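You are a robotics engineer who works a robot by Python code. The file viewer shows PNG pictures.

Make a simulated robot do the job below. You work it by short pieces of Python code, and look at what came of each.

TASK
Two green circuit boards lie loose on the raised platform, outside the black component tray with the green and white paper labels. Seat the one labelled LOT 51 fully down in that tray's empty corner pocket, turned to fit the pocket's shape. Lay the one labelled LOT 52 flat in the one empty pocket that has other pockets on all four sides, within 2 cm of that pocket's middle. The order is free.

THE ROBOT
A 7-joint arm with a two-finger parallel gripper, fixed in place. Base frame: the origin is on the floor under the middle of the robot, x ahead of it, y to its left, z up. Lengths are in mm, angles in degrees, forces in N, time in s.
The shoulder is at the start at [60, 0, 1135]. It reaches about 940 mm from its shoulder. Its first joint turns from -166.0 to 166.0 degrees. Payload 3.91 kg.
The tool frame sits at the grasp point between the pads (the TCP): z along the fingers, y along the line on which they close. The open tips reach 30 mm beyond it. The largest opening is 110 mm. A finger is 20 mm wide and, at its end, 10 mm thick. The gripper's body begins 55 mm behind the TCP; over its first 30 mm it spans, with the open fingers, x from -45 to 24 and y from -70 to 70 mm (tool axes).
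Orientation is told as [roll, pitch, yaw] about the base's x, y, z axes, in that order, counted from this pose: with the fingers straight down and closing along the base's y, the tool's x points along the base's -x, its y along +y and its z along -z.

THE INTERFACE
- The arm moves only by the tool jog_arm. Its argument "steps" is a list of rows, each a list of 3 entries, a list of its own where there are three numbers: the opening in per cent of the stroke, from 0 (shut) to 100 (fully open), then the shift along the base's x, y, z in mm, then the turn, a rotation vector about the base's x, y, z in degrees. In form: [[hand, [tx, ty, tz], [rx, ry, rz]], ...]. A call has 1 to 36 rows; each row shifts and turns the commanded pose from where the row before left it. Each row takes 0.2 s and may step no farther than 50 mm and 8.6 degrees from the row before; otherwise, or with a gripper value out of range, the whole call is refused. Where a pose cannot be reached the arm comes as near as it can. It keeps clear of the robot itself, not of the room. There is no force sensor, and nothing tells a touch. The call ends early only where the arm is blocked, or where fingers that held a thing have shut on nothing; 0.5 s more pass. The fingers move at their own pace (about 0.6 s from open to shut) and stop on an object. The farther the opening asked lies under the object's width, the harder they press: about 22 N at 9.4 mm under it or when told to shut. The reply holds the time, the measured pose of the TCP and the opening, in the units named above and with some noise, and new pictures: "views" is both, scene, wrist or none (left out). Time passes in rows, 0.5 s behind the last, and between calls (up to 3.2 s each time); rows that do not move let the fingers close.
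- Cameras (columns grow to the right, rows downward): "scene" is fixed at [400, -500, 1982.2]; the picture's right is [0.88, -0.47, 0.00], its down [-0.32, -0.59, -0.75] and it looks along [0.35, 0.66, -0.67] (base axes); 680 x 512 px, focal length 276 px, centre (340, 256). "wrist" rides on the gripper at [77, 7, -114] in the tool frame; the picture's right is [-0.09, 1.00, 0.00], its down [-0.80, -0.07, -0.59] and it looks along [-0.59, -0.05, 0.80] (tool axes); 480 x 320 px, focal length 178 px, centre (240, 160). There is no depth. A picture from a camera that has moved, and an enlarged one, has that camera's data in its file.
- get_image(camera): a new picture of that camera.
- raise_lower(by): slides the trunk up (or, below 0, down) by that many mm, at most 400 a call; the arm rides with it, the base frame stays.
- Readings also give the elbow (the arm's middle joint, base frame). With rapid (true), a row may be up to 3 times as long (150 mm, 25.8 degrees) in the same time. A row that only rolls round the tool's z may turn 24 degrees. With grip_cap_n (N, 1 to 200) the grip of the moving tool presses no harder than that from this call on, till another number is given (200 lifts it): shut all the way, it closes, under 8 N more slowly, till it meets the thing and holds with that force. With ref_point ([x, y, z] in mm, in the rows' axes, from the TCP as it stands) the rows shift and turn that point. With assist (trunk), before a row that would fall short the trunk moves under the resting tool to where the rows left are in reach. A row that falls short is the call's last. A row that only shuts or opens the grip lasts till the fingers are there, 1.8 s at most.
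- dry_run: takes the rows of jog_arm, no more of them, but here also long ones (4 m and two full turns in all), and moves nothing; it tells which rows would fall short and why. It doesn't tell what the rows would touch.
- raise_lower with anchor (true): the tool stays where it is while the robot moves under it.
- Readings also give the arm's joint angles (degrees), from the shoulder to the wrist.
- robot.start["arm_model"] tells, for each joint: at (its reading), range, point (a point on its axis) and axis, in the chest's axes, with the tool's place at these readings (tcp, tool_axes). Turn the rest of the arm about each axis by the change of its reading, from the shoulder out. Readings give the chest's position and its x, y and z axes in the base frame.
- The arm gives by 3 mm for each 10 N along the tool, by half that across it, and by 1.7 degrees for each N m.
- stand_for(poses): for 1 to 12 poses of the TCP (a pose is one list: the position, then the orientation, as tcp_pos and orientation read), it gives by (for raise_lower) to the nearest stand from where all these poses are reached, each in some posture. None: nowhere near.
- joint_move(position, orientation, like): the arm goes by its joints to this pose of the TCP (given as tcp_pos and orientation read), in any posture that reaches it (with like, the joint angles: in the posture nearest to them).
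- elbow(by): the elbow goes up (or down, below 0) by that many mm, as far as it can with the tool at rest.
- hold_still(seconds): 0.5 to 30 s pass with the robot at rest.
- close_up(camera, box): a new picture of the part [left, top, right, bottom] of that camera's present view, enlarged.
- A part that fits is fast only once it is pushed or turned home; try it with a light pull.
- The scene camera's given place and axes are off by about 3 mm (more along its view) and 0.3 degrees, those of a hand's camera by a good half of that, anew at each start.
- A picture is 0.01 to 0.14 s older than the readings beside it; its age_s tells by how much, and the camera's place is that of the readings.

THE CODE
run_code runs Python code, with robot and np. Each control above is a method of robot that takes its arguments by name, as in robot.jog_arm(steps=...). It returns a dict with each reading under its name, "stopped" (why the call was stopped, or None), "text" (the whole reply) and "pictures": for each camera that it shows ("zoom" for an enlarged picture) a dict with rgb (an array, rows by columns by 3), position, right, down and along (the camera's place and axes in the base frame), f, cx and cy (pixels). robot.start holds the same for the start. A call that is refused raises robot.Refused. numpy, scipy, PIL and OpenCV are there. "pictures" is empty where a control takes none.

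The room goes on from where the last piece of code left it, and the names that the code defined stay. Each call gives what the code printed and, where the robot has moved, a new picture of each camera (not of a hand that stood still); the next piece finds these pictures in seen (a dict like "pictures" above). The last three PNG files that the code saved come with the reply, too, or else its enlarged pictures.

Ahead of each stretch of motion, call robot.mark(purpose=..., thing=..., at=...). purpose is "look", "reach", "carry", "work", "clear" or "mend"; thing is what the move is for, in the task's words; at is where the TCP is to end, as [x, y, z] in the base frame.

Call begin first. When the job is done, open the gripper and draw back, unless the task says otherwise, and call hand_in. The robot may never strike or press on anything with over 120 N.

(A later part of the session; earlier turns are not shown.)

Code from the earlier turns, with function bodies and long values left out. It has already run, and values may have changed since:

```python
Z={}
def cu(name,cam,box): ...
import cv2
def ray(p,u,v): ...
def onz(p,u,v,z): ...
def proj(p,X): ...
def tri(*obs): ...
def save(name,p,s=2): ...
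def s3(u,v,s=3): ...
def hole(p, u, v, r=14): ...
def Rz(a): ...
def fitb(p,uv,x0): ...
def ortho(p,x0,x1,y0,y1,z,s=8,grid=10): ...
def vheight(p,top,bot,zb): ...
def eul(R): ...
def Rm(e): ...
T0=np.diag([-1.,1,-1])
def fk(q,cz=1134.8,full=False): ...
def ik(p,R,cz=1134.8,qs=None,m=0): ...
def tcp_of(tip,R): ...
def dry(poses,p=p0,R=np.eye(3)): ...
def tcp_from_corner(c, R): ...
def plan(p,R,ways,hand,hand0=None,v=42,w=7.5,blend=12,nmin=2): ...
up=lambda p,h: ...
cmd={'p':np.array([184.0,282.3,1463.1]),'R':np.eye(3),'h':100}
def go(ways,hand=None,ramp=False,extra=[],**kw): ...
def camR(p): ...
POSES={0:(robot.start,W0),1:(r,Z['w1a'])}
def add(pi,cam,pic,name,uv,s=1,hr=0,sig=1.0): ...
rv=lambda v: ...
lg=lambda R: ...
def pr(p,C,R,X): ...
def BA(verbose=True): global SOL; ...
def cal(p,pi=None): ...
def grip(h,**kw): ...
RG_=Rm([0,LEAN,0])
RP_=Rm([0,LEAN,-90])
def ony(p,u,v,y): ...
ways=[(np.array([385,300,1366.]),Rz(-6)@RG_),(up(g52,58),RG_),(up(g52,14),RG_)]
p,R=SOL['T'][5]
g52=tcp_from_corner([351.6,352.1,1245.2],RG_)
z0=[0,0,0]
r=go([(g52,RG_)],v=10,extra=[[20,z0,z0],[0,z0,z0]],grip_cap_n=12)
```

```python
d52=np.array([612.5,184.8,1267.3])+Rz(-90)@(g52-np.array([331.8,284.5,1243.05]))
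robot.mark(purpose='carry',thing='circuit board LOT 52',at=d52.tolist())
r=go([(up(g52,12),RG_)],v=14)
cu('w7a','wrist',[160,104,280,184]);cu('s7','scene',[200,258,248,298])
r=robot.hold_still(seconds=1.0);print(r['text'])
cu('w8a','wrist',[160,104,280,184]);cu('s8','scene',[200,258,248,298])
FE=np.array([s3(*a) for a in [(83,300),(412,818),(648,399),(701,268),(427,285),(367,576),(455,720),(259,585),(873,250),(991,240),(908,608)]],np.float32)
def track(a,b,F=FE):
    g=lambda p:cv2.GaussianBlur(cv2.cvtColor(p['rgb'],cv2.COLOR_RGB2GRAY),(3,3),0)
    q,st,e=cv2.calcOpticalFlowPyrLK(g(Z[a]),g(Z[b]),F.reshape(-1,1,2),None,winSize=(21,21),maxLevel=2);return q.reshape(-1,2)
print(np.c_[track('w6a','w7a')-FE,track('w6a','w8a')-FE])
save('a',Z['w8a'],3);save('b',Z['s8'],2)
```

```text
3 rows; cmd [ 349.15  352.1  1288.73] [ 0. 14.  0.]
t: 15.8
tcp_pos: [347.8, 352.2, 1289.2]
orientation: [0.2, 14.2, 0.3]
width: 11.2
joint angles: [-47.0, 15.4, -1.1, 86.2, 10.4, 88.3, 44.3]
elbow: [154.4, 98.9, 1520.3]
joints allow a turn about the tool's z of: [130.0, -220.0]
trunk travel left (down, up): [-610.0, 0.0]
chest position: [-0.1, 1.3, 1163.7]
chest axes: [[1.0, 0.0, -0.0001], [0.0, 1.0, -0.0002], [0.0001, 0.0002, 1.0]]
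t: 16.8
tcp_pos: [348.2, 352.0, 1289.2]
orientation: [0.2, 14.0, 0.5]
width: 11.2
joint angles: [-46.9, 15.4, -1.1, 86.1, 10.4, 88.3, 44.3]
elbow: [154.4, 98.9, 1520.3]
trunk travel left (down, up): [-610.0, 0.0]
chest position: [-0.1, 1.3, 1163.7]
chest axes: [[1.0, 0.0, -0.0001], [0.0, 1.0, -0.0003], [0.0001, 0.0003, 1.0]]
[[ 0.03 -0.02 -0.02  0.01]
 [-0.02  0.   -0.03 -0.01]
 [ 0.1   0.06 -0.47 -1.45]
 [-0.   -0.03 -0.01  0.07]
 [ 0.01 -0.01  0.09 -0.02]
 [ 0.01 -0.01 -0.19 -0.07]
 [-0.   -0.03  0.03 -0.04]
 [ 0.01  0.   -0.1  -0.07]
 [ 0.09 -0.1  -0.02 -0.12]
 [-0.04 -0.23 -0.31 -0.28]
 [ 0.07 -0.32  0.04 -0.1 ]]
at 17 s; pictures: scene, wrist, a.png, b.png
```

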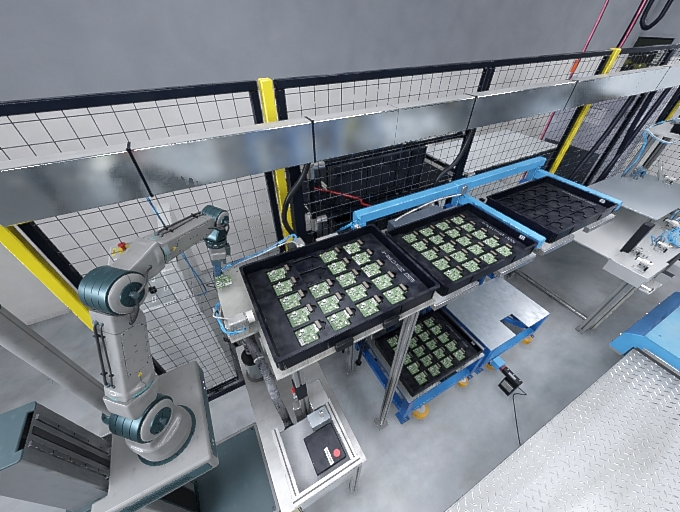

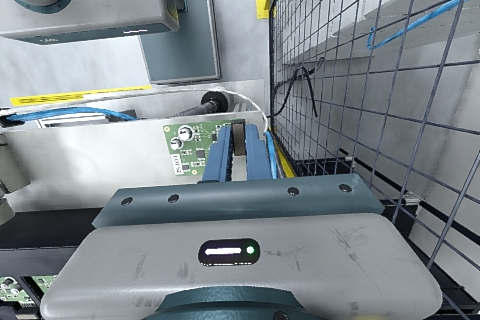

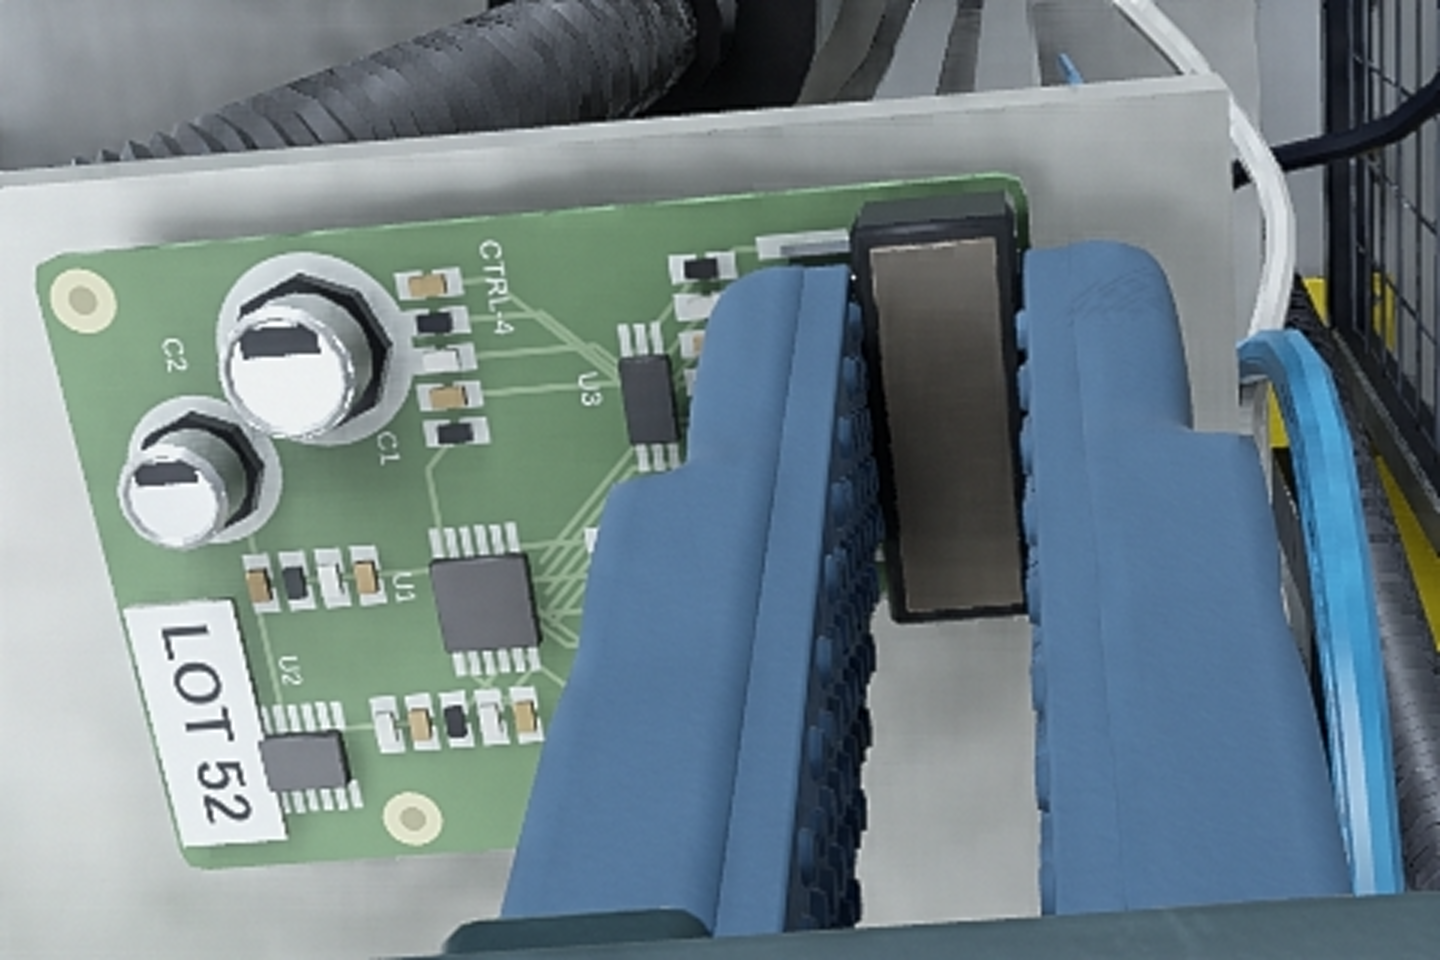

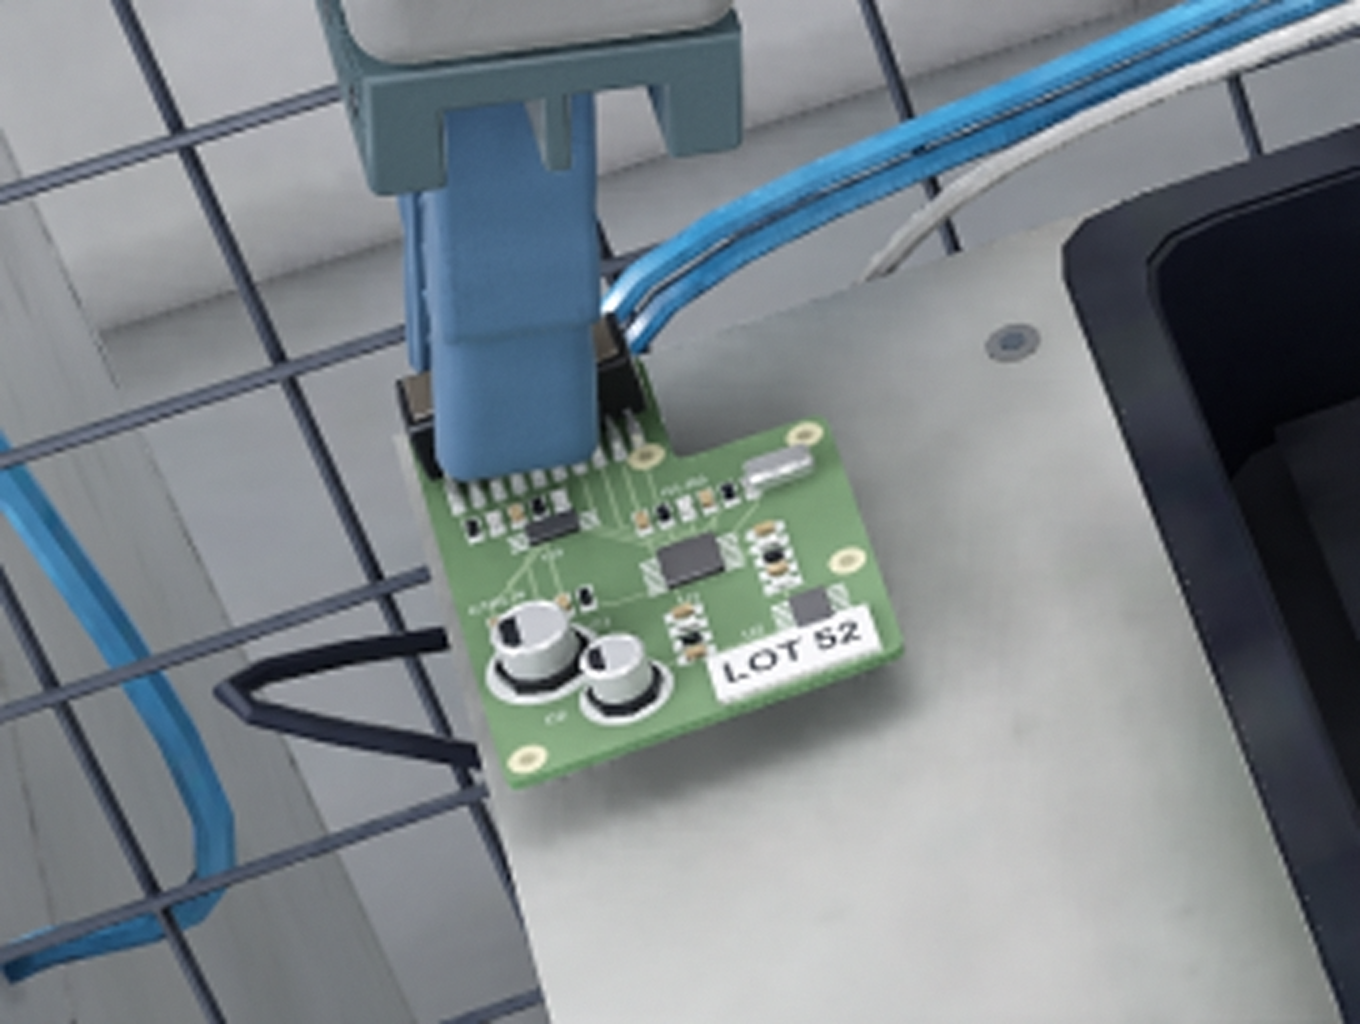

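```python
ways=[(up(g52,52)+[4,-3,0],RG_),(np.array([372,337,1362.]),Rz(-7)@RG_),(np.array([555,215,1360.]),Rz(12)@RP_),(up(d52,32)+[-18,5,0],RP_),(up(d52,19),RP_)]
rows,Q=plan(cmd['p'],cmd['R'],ways,0,v=30,w=6.5,blend=12);print(Q.round(0))
dr=robot.dry_run(steps=rows)['text'];print(dr)
if 'every row' in dr:
    robot.mark(purpose='carry',thing='circuit board LOT 52',at=d52.tolist())
    r=go(ways,v=30,w=6.5,blend=12)
    cu('w9a','wrist',[160,104,280,184]);cu('w9b','wrist',[140,40,380,200]);cu('s9','scene',[286,252,342,300]);cu('w9c','wrist',[50,100,200,200])
    print(track('w6a','w9a')-FE)
    save('a',Z['w9a'],3);save('b',Z['w9b'],3);save('c',Z['s9'],2)
```

```text
[[ 349.  352. 1289.    0.    0.    0.]
 [ 350.  351. 1297.    0.   -0.   -0.]
 [ 353.  349. 1320.    0.   -0.   -0.]
 [ 363.  343. 1345.    0.   -0.   -4.]
 [ 377.  334. 1361.    0.   -0.   -9.]
 [ 393.  323. 1362.    0.    0.  -15.]
 [ 409.  312. 1362.    0.    0.  -21.]
 [ 425.  302. 1361.    0.    0.  -28.]
 [ 441.  291. 1361.    0.    0.  -34.]
 [ 457.  280. 1361.    0.    0.  -40.]
 [ 473.  270. 1361.    0.    0.  -46.]
 [ 489.  259. 1361.    0.    0.  -53.]
 [ 505.  248. 1361.    0.    0.  -59.]
 [ 521.  237. 1360.    0.    0.  -65.]
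 [ 537.  227. 1360.    0.    0.  -71.]
 [ 555.  216. 1359.    0.    0.  -77.]
 [ 579.  206. 1354.    0.    0.  -81.]
 [ 605.  195. 1347.    0.    0.  -84.]
 [ 631.  185. 1341.    0.    0.  -86.]
 [ 656.  175. 1334.    0.    0.  -89.]
 [ 674.  169. 1324.    0.    0.  -90.]
 [ 680.  167. 1320.    0.    0.  -90.]]
every row is in reach
21 rows; cmd [ 680.1   167.45 1319.98] [  0.  14. -90.]
t: 21.5
tcp_pos: [679.4, 166.8, 1318.3]
orientation: [0.2, 14.0, -89.6]
width: 11.1
joint angles: [-17.1, 46.2, -21.6, 32.0, 30.1, 101.4, 98.2]
elbow: [351.1, 71.9, 1403.5]
joints allow a turn about the tool's z of: [80.0, -280.0]
trunk travel left (down, up): [-610.0, 0.0]
chest position: [-0.1, 0.8, 1164.4]
chest axes: [[1.0, 0.0, -0.0002], [0.0, 1.0, -0.0002], [0.0002, 0.0002, 1.0]]
[[ -75.28   28.04]
 [-183.64   69.65]
 [  -0.13    0.33]
 [ -47.26   30.61]
 [ -40.94   42.75]
 [  -0.09   -0.06]
 [  -0.03   -0.07]
 [   0.04   -0.07]
 [ -87.26  -39.59]
 [ 123.97 -106.38]
 [ -16.87  159.46]]
at 21 s; pictures: scene, wrist, a.png, b.png, c.png
```

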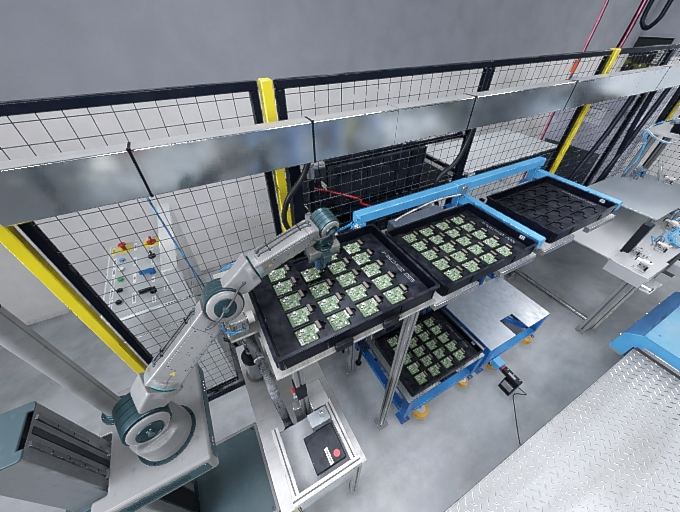

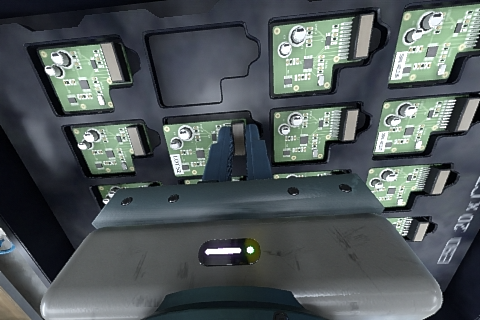

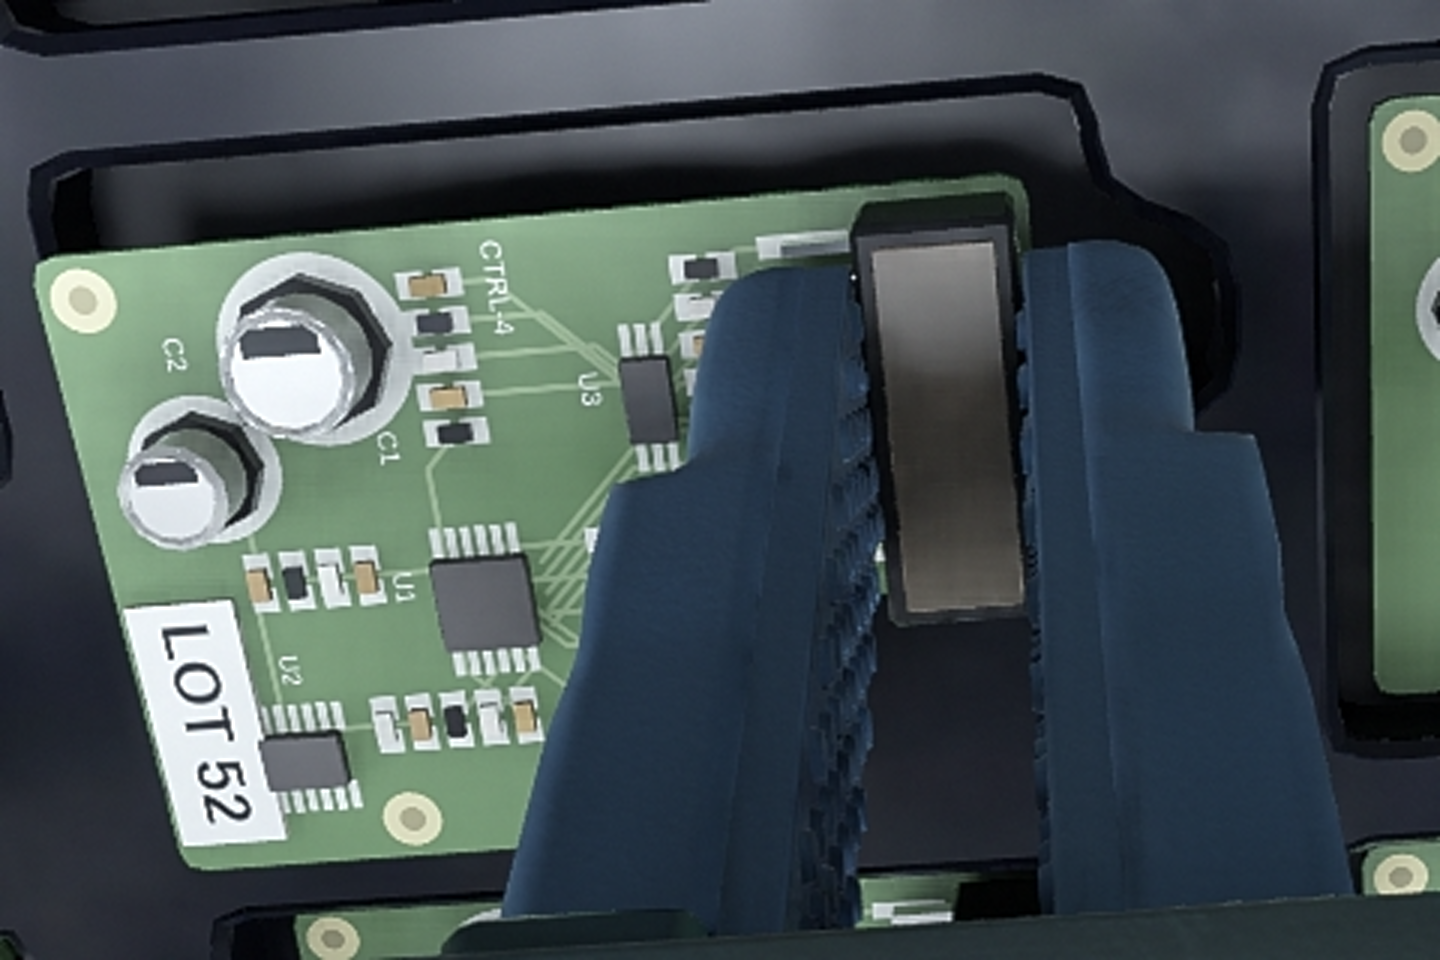

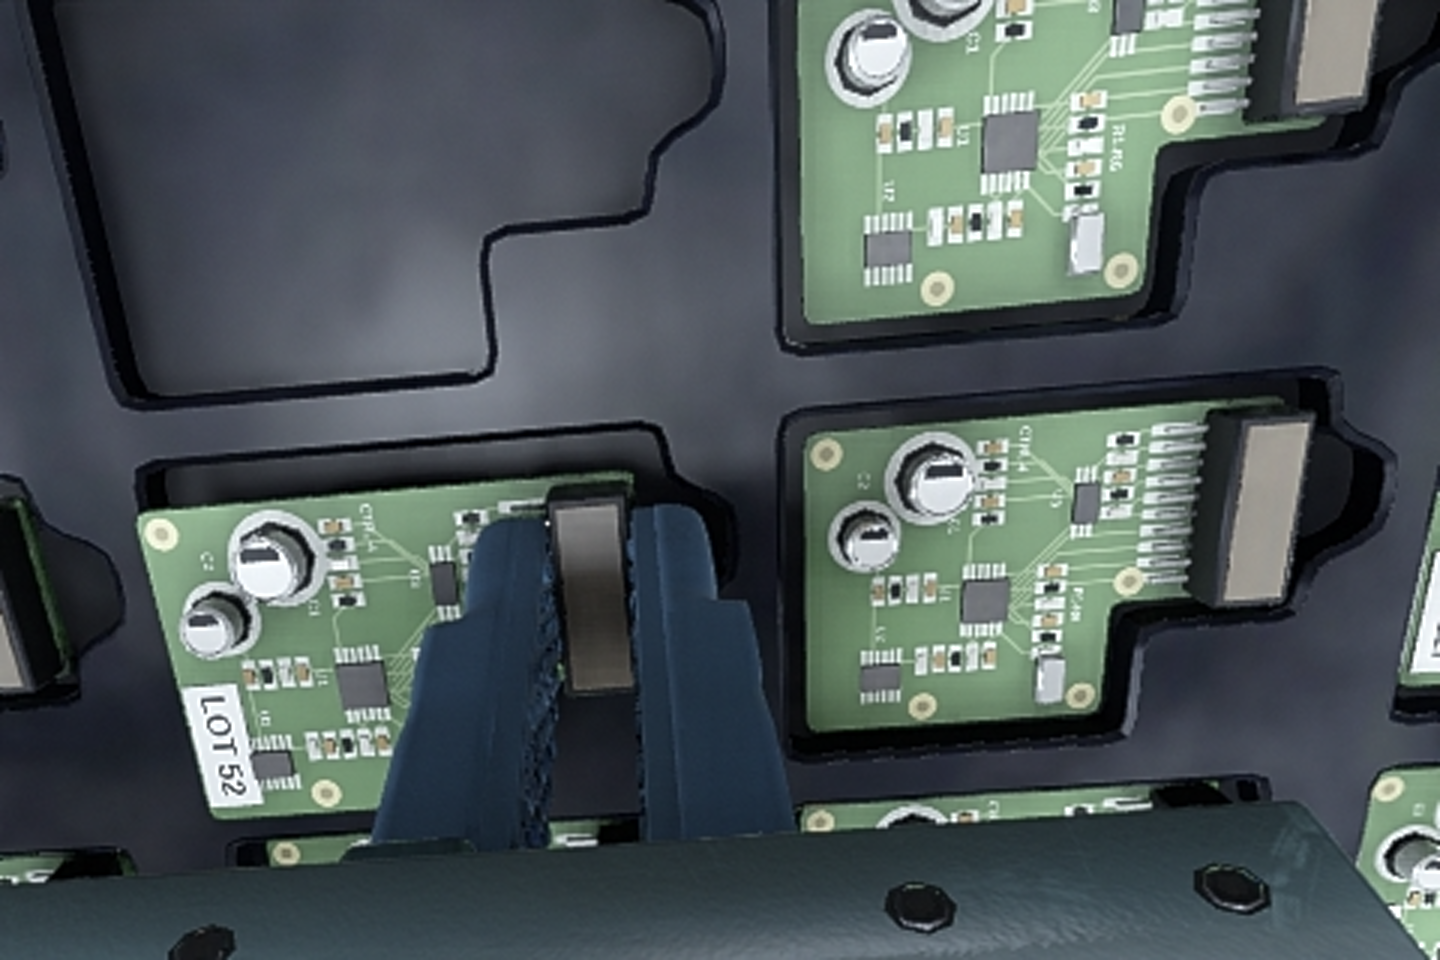

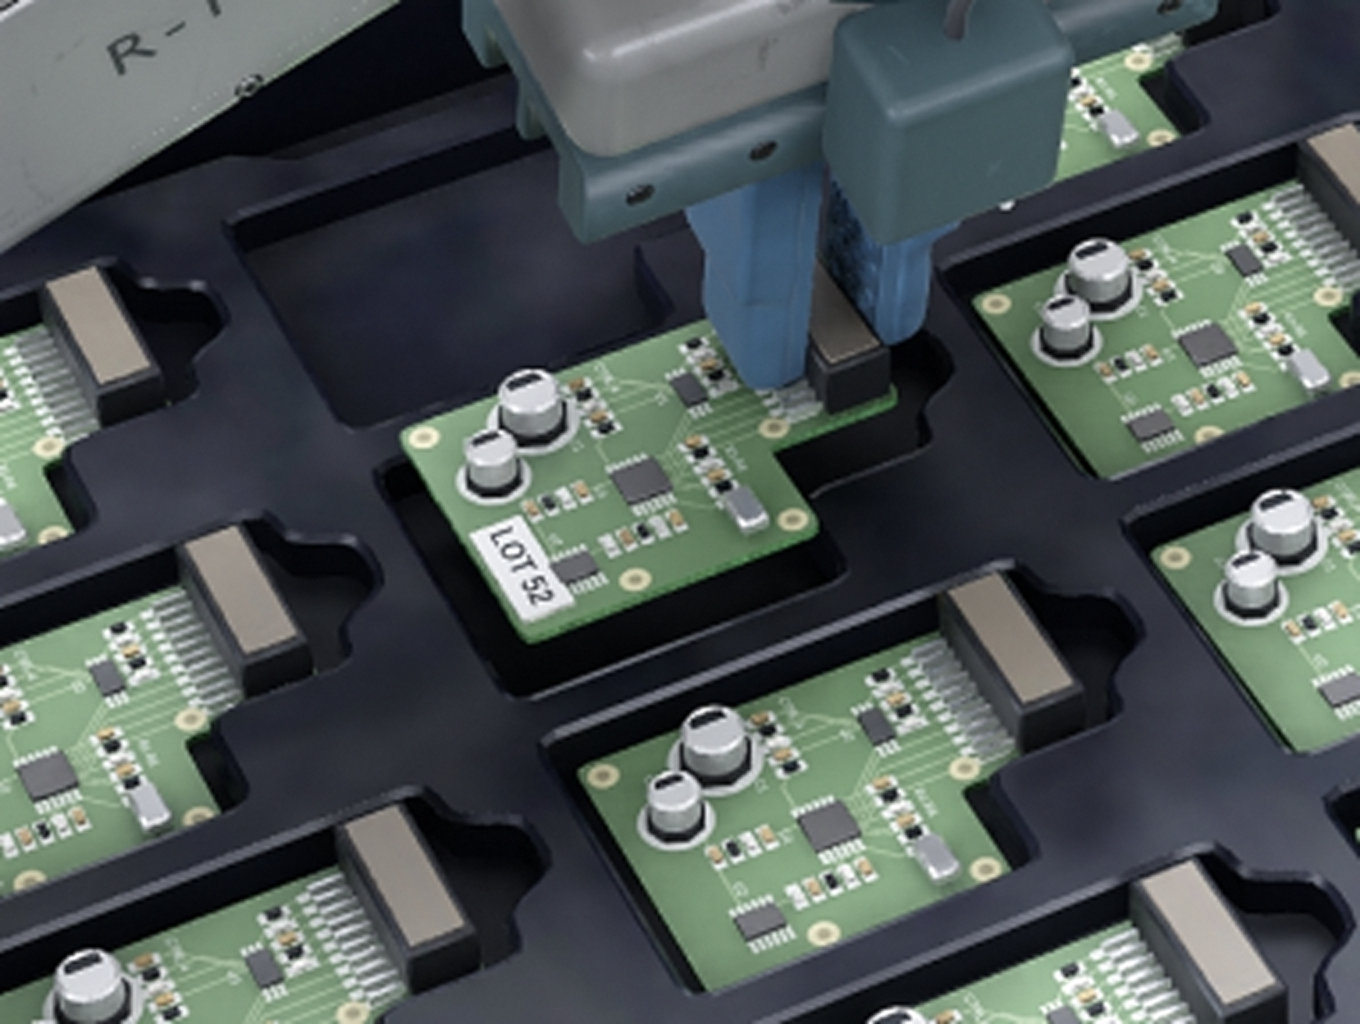

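```python
POSES[9]=(r,Z['w9a'])
for n,a,pic,b in [('Mh0',(423,437),'w9a',(83,300)),('Mh1',(635,579),'w9a',(412,818)),('MU3',(687,389),'w9a',(648,399)),('Mt2',(829,363),'w9a',(907,611)),('Mt1',(877,344),'w9a',(1023,603)),
  ('Dh0',(602,776),'w9a',(333,939)),('Eh0',(995,303),'w9a',(1413,140)),('Eh3',(1329,296),'w9b',(1129,581)),('Gh0',(1175,557),'w9a',(1401,877)),('Hh3',(1138,62),'w9b',(1179,114))]:
    add(9,'s','s9',n,a,2);add(9,'w',pic,n,b,3,0,.5)
BA(False)
for n in SOL['X']:
    if n[0] in 'MDEGH':print(n,SOL['X'][n])
p,R=SOL['T'][9];print(p,eul(R@T0),'corner',p+R@[-10,0,30],p+R@[10,0,30])
pw=cal(Z['w9a'],9);pw2=cal(Z['w9b'],9)
print(tri((pw,*s3(1083,86)),(cal(Z['pk2']),*s3(838,302,2))),tri((pw,*s3(29,168)),(cal(Z['pk2']),*s3(371,469,2))))
print('outer rim',np.array([onz(pw,*s3(*a),1273.8) for a in [(100,150),(1000,75),(28,200),(1098,115),(1114,178),(1232,243),(1241,300),(1232,385)]]))
print('next pocket outer',np.array([onz(pw2,*s3(*a),1273.8) for a in [(300,397),(66,200),(570,228),(495,320)]]))
```

```text
cost 52.12895578824597 n 180
[[ 0.28  4.18  1.02]
 [ 0.17 -0.06 -0.07]
 [ 1.09 -0.67  0.46]
 [-0.02 -0.1  -0.1 ]
 [ 1.37  1.85 -0.  ]
 [ 0.11 -0.08  0.21]
 [-0.22  0.83 -0.06]]
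[[ 0.9  -0.19  0.34 -0.03  0.08 -0.  ]
 [-0.65  1.04 -0.05 -0.02 -0.08  0.04]
 [-0.73 -0.23 -0.89  0.02  0.04  0.  ]
 [-0.24 -0.1  -0.4  -0.08 -0.01  0.09]
 [-0.4   0.2  -0.14 -0.06  0.09 -0.09]
 [ 0.06 -0.74  1.54 -0.05 -0.1  -0.05]]
[]
Dh0 [ 613.48  115.43 1267.89]
Eh0 [ 719.02  184.39 1267.94]
Eh3 [ 771.61  158.26 1267.57]
Gh0 [ 717.84  114.73 1267.88]
Hh3 [ 771.35  229.96 1267.35]
MU3 [ 655.61  172.2  1286.89]
Mh0 [ 612.33  183.35 1286.13]
Mh1 [ 629.99  136.67 1286.14]
Mt1 [ 684.12  156.8  1297.46]
Mt2 [ 675.18  156.72 1297.22]
[ 679.46  166.06 1319.84] [  0.3   13.95 -89.62] corner [ 679.64  163.59 1288.32] [ 679.51  183.   1293.14]
(array([ 691.95,  191.69, 1274.28]), [0.33, 0.33]) (array([ 605.12,  192.18, 1274.23]), [0.03, 0.03])
outer rim [[ 611.15  193.07 1273.8 ]
 [ 685.07  193.13 1273.8 ]
 [ 604.21  189.55 1273.8 ]
 [ 692.72  189.37 1273.8 ]
 [ 693.73  184.25 1273.8 ]
 [ 703.14  178.18 1273.8 ]
 [ 703.73  173.37 1273.8 ]
 [ 702.74  166.16 1273.8 ]]
next pocket outer [[ 634.39  200.96 1273.8 ]
 [ 604.6   231.93 1273.8 ]
 [ 679.72  221.85 1273.8 ]
 [ 666.91  209.89 1273.8 ]]
at 21 s; pictures: none, as the robot has not moved
```

```python
cmd['p']=SOL['T'][9][0].copy()
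d52=cmd['p']+[-0.2,1.5,-18.0]
robot.mark(purpose='carry',thing='circuit board LOT 52',at=d52.tolist())
r=go([(up(d52,12),RP_),(d52,RP_)],v=6,blend=1.5)
cu('w10a','wrist',[160,104,280,184]);cu('w10b','wrist',[145,90,325,210]);cu('s10','scene',[286,252,342,300])
save('a',Z['w10a'],3);save('b',Z['w10b'],3);save('c',Z['s10'],2)
```

```text
6 rows; cmd [ 679.26  167.56 1301.84] [  0.  14. -90.]
t: 23.0
tcp_pos: [679.5, 168.0, 1300.9]
orientation: [0.4, 14.1, -89.6]
width: 11.1
joint angles: [-18.6, 44.5, -21.9, 38.6, 29.3, 97.0, 96.5]
elbow: [343.6, 78.1, 1411.9]
joints allow a turn about the tool's z of: [80.0, -280.0]
trunk travel left (down, up): [-610.0, 0.0]
chest position: [-0.2, 0.8, 1164.4]
chest axes: [[1.0, 0.0, -0.0001], [0.0, 1.0, -0.0001], [0.0001, 0.0001, 1.0]]
at 23 s; pictures: scene, wrist, a.png, b.png, c.png
```

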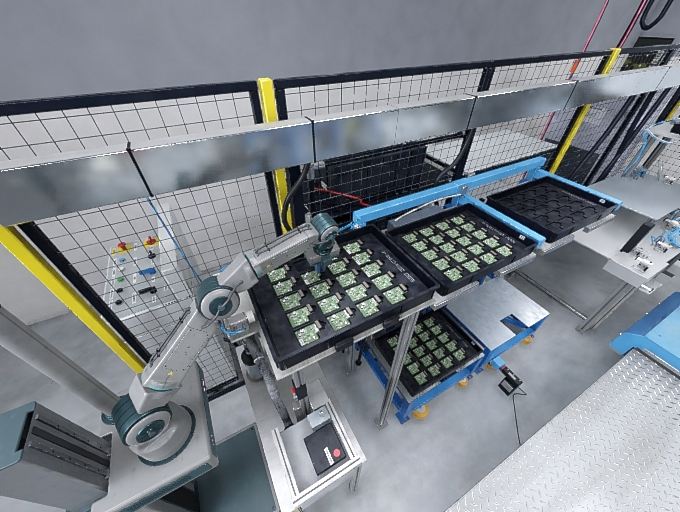

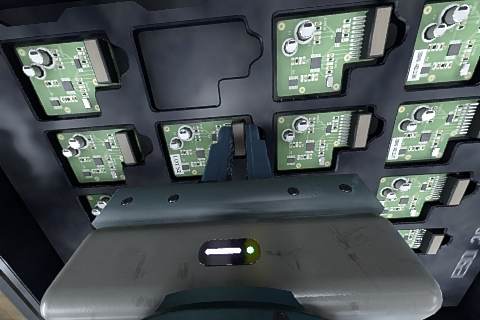

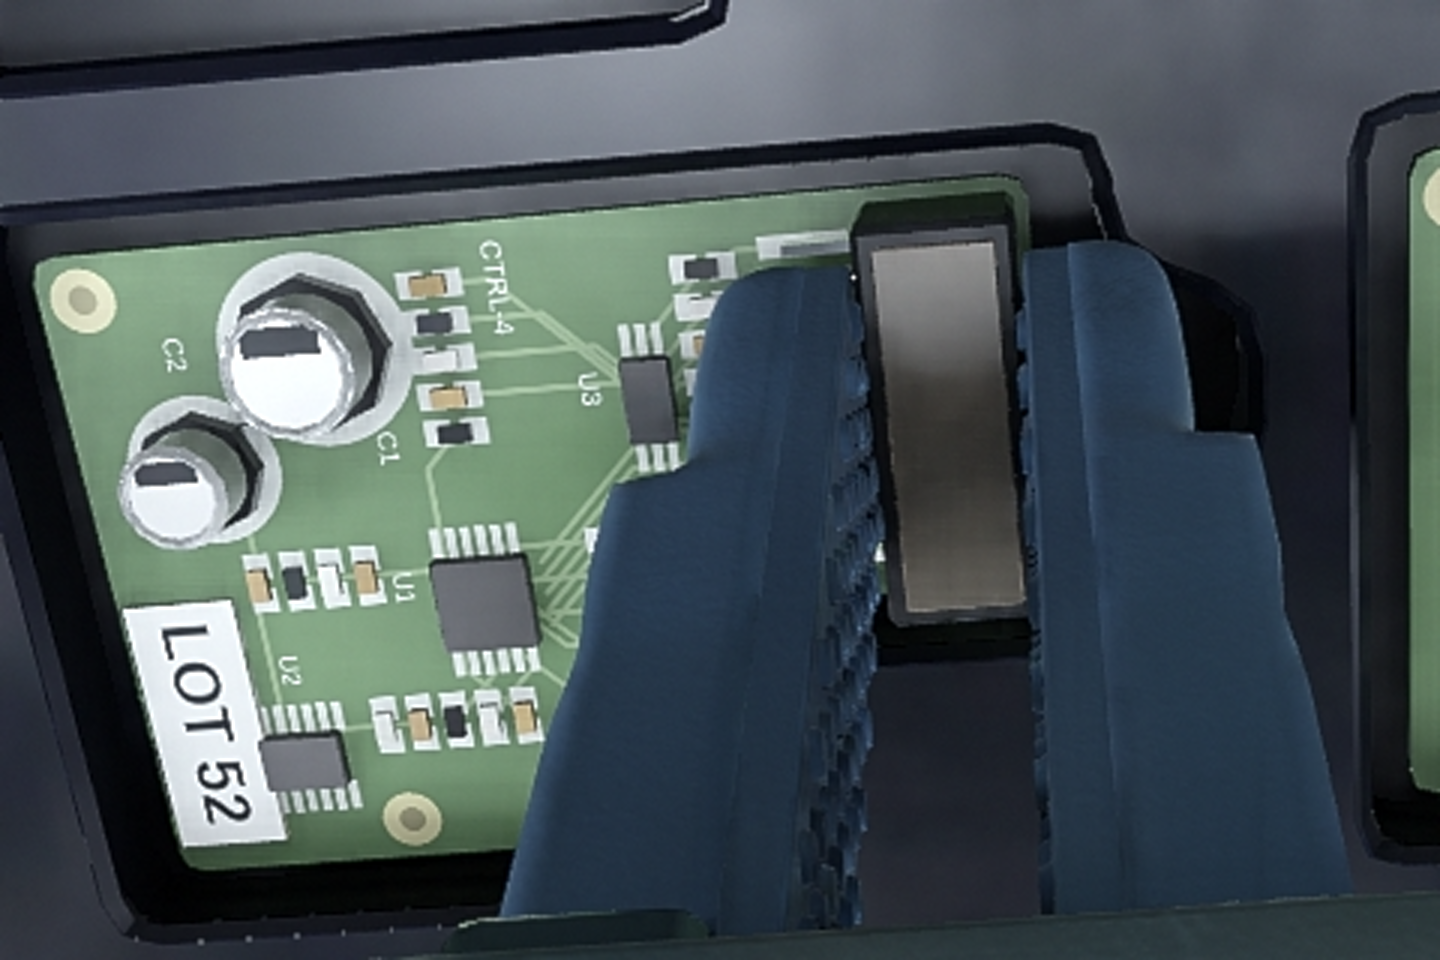

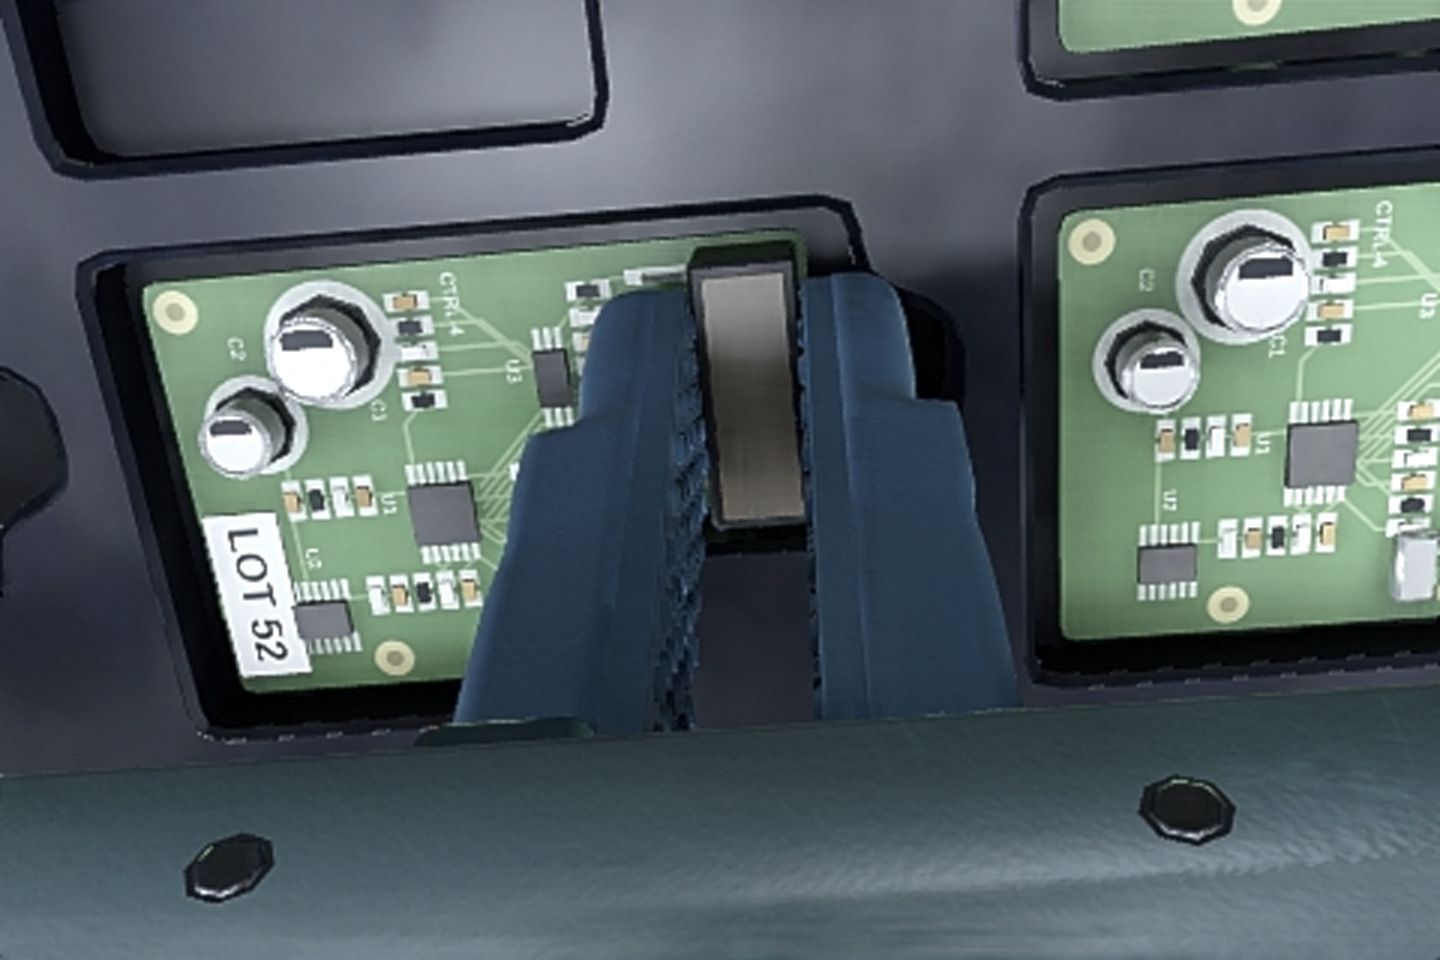

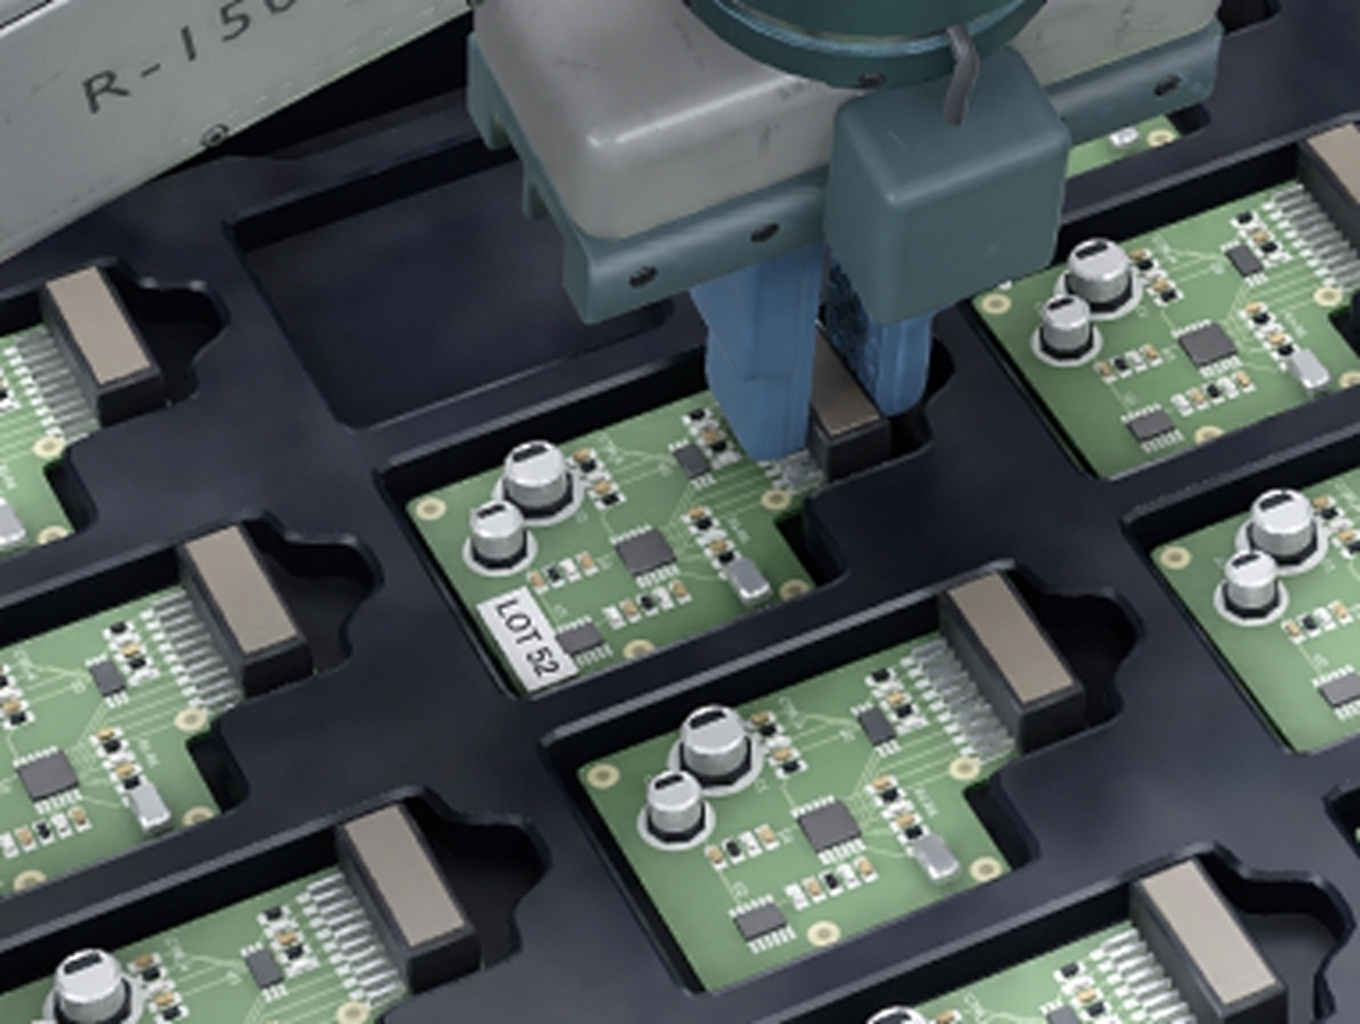

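```python
end=np.array([570,190,1395.])
ways=[(up(d52,26),RP_),(end,RP_)]
rows,Q=plan(cmd['p'],cmd['R'],ways,13.8,v=26,blend=6)
for i,row in enumerate(rows):
    row[0]=float(np.interp(Q[i,2],[d52[2]+35,d52[2]+75],[13.8,100]))
rows=[[13.8,z0,z0],[13.8,z0,z0]]+rows
print(Q[:,:3].round(0),[round(a[0]) for a in rows])
dr=robot.dry_run(steps=rows)['text'];print(dr)
if 'every row' in dr:
    robot.mark(purpose='clear',thing='circuit board LOT 52',at=end.tolist())
    r=robot.jog_arm(steps=rows);print(r['text'])
    cu('w11','wrist',[230,110,350,190]);cu('s11','scene',[286,252,342,300]);cu('s11t','scene',[205,215,445,385]);cu('s11k','scene',[288,314,336,352])
    print('LOT 51 shift px',track('s5k','s11k',np.array([s3(*a,2) for a in [(253,513),(579,771),(817,650),(785,480)]],np.float32))-np.array([s3(*a,2) for a in [(253,513),(579,771),(817,650),(785,480)]]))
    save('a',Z['w11'],3);save('b',Z['s11'],2);save('c',Z['s11t'],2)
```

```text
[[ 679.  168. 1302.]
 [ 679.  168. 1308.]
 [ 678.  168. 1325.]
 [ 662.  171. 1338.]
 [ 644.  175. 1350.]
 [ 625.  179. 1361.]
 [ 607.  182. 1372.]
 [ 588.  186. 1384.]
 [ 575.  189. 1392.]
 [ 570.  190. 1395.]] [14, 14, 14, 14, 14, 17, 41, 66, 90, 100, 100]
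every row is in reach
t: 25.6
tcp_pos: [570.2, 190.8, 1394.1]
orientation: [0.5, 14.0, -89.7]
width: 110.1
joint angles: [-30.1, 25.7, -25.9, 55.7, 25.1, 97.9, 100.5]
elbow: [236.3, 82.8, 1491.9]
joints allow a turn about the tool's z of: [80.0, -290.0]
trunk travel left (down, up): [-610.0, 0.0]
chest position: [-0.7, 1.4, 1163.6]
chest axes: [[1.0, 0.0, 0.0], [0.0, 1.0, -0.0003], [0.0, 0.0003, 1.0]]
LOT 51 shift px [[ 0.04 -0.03]
 [ 0.03 -0.02]
 [ 0.02 -0.03]
 [ 0.01 -0.03]]
at 26 s; pictures: scene, wrist, a.png, b.png, c.png
```

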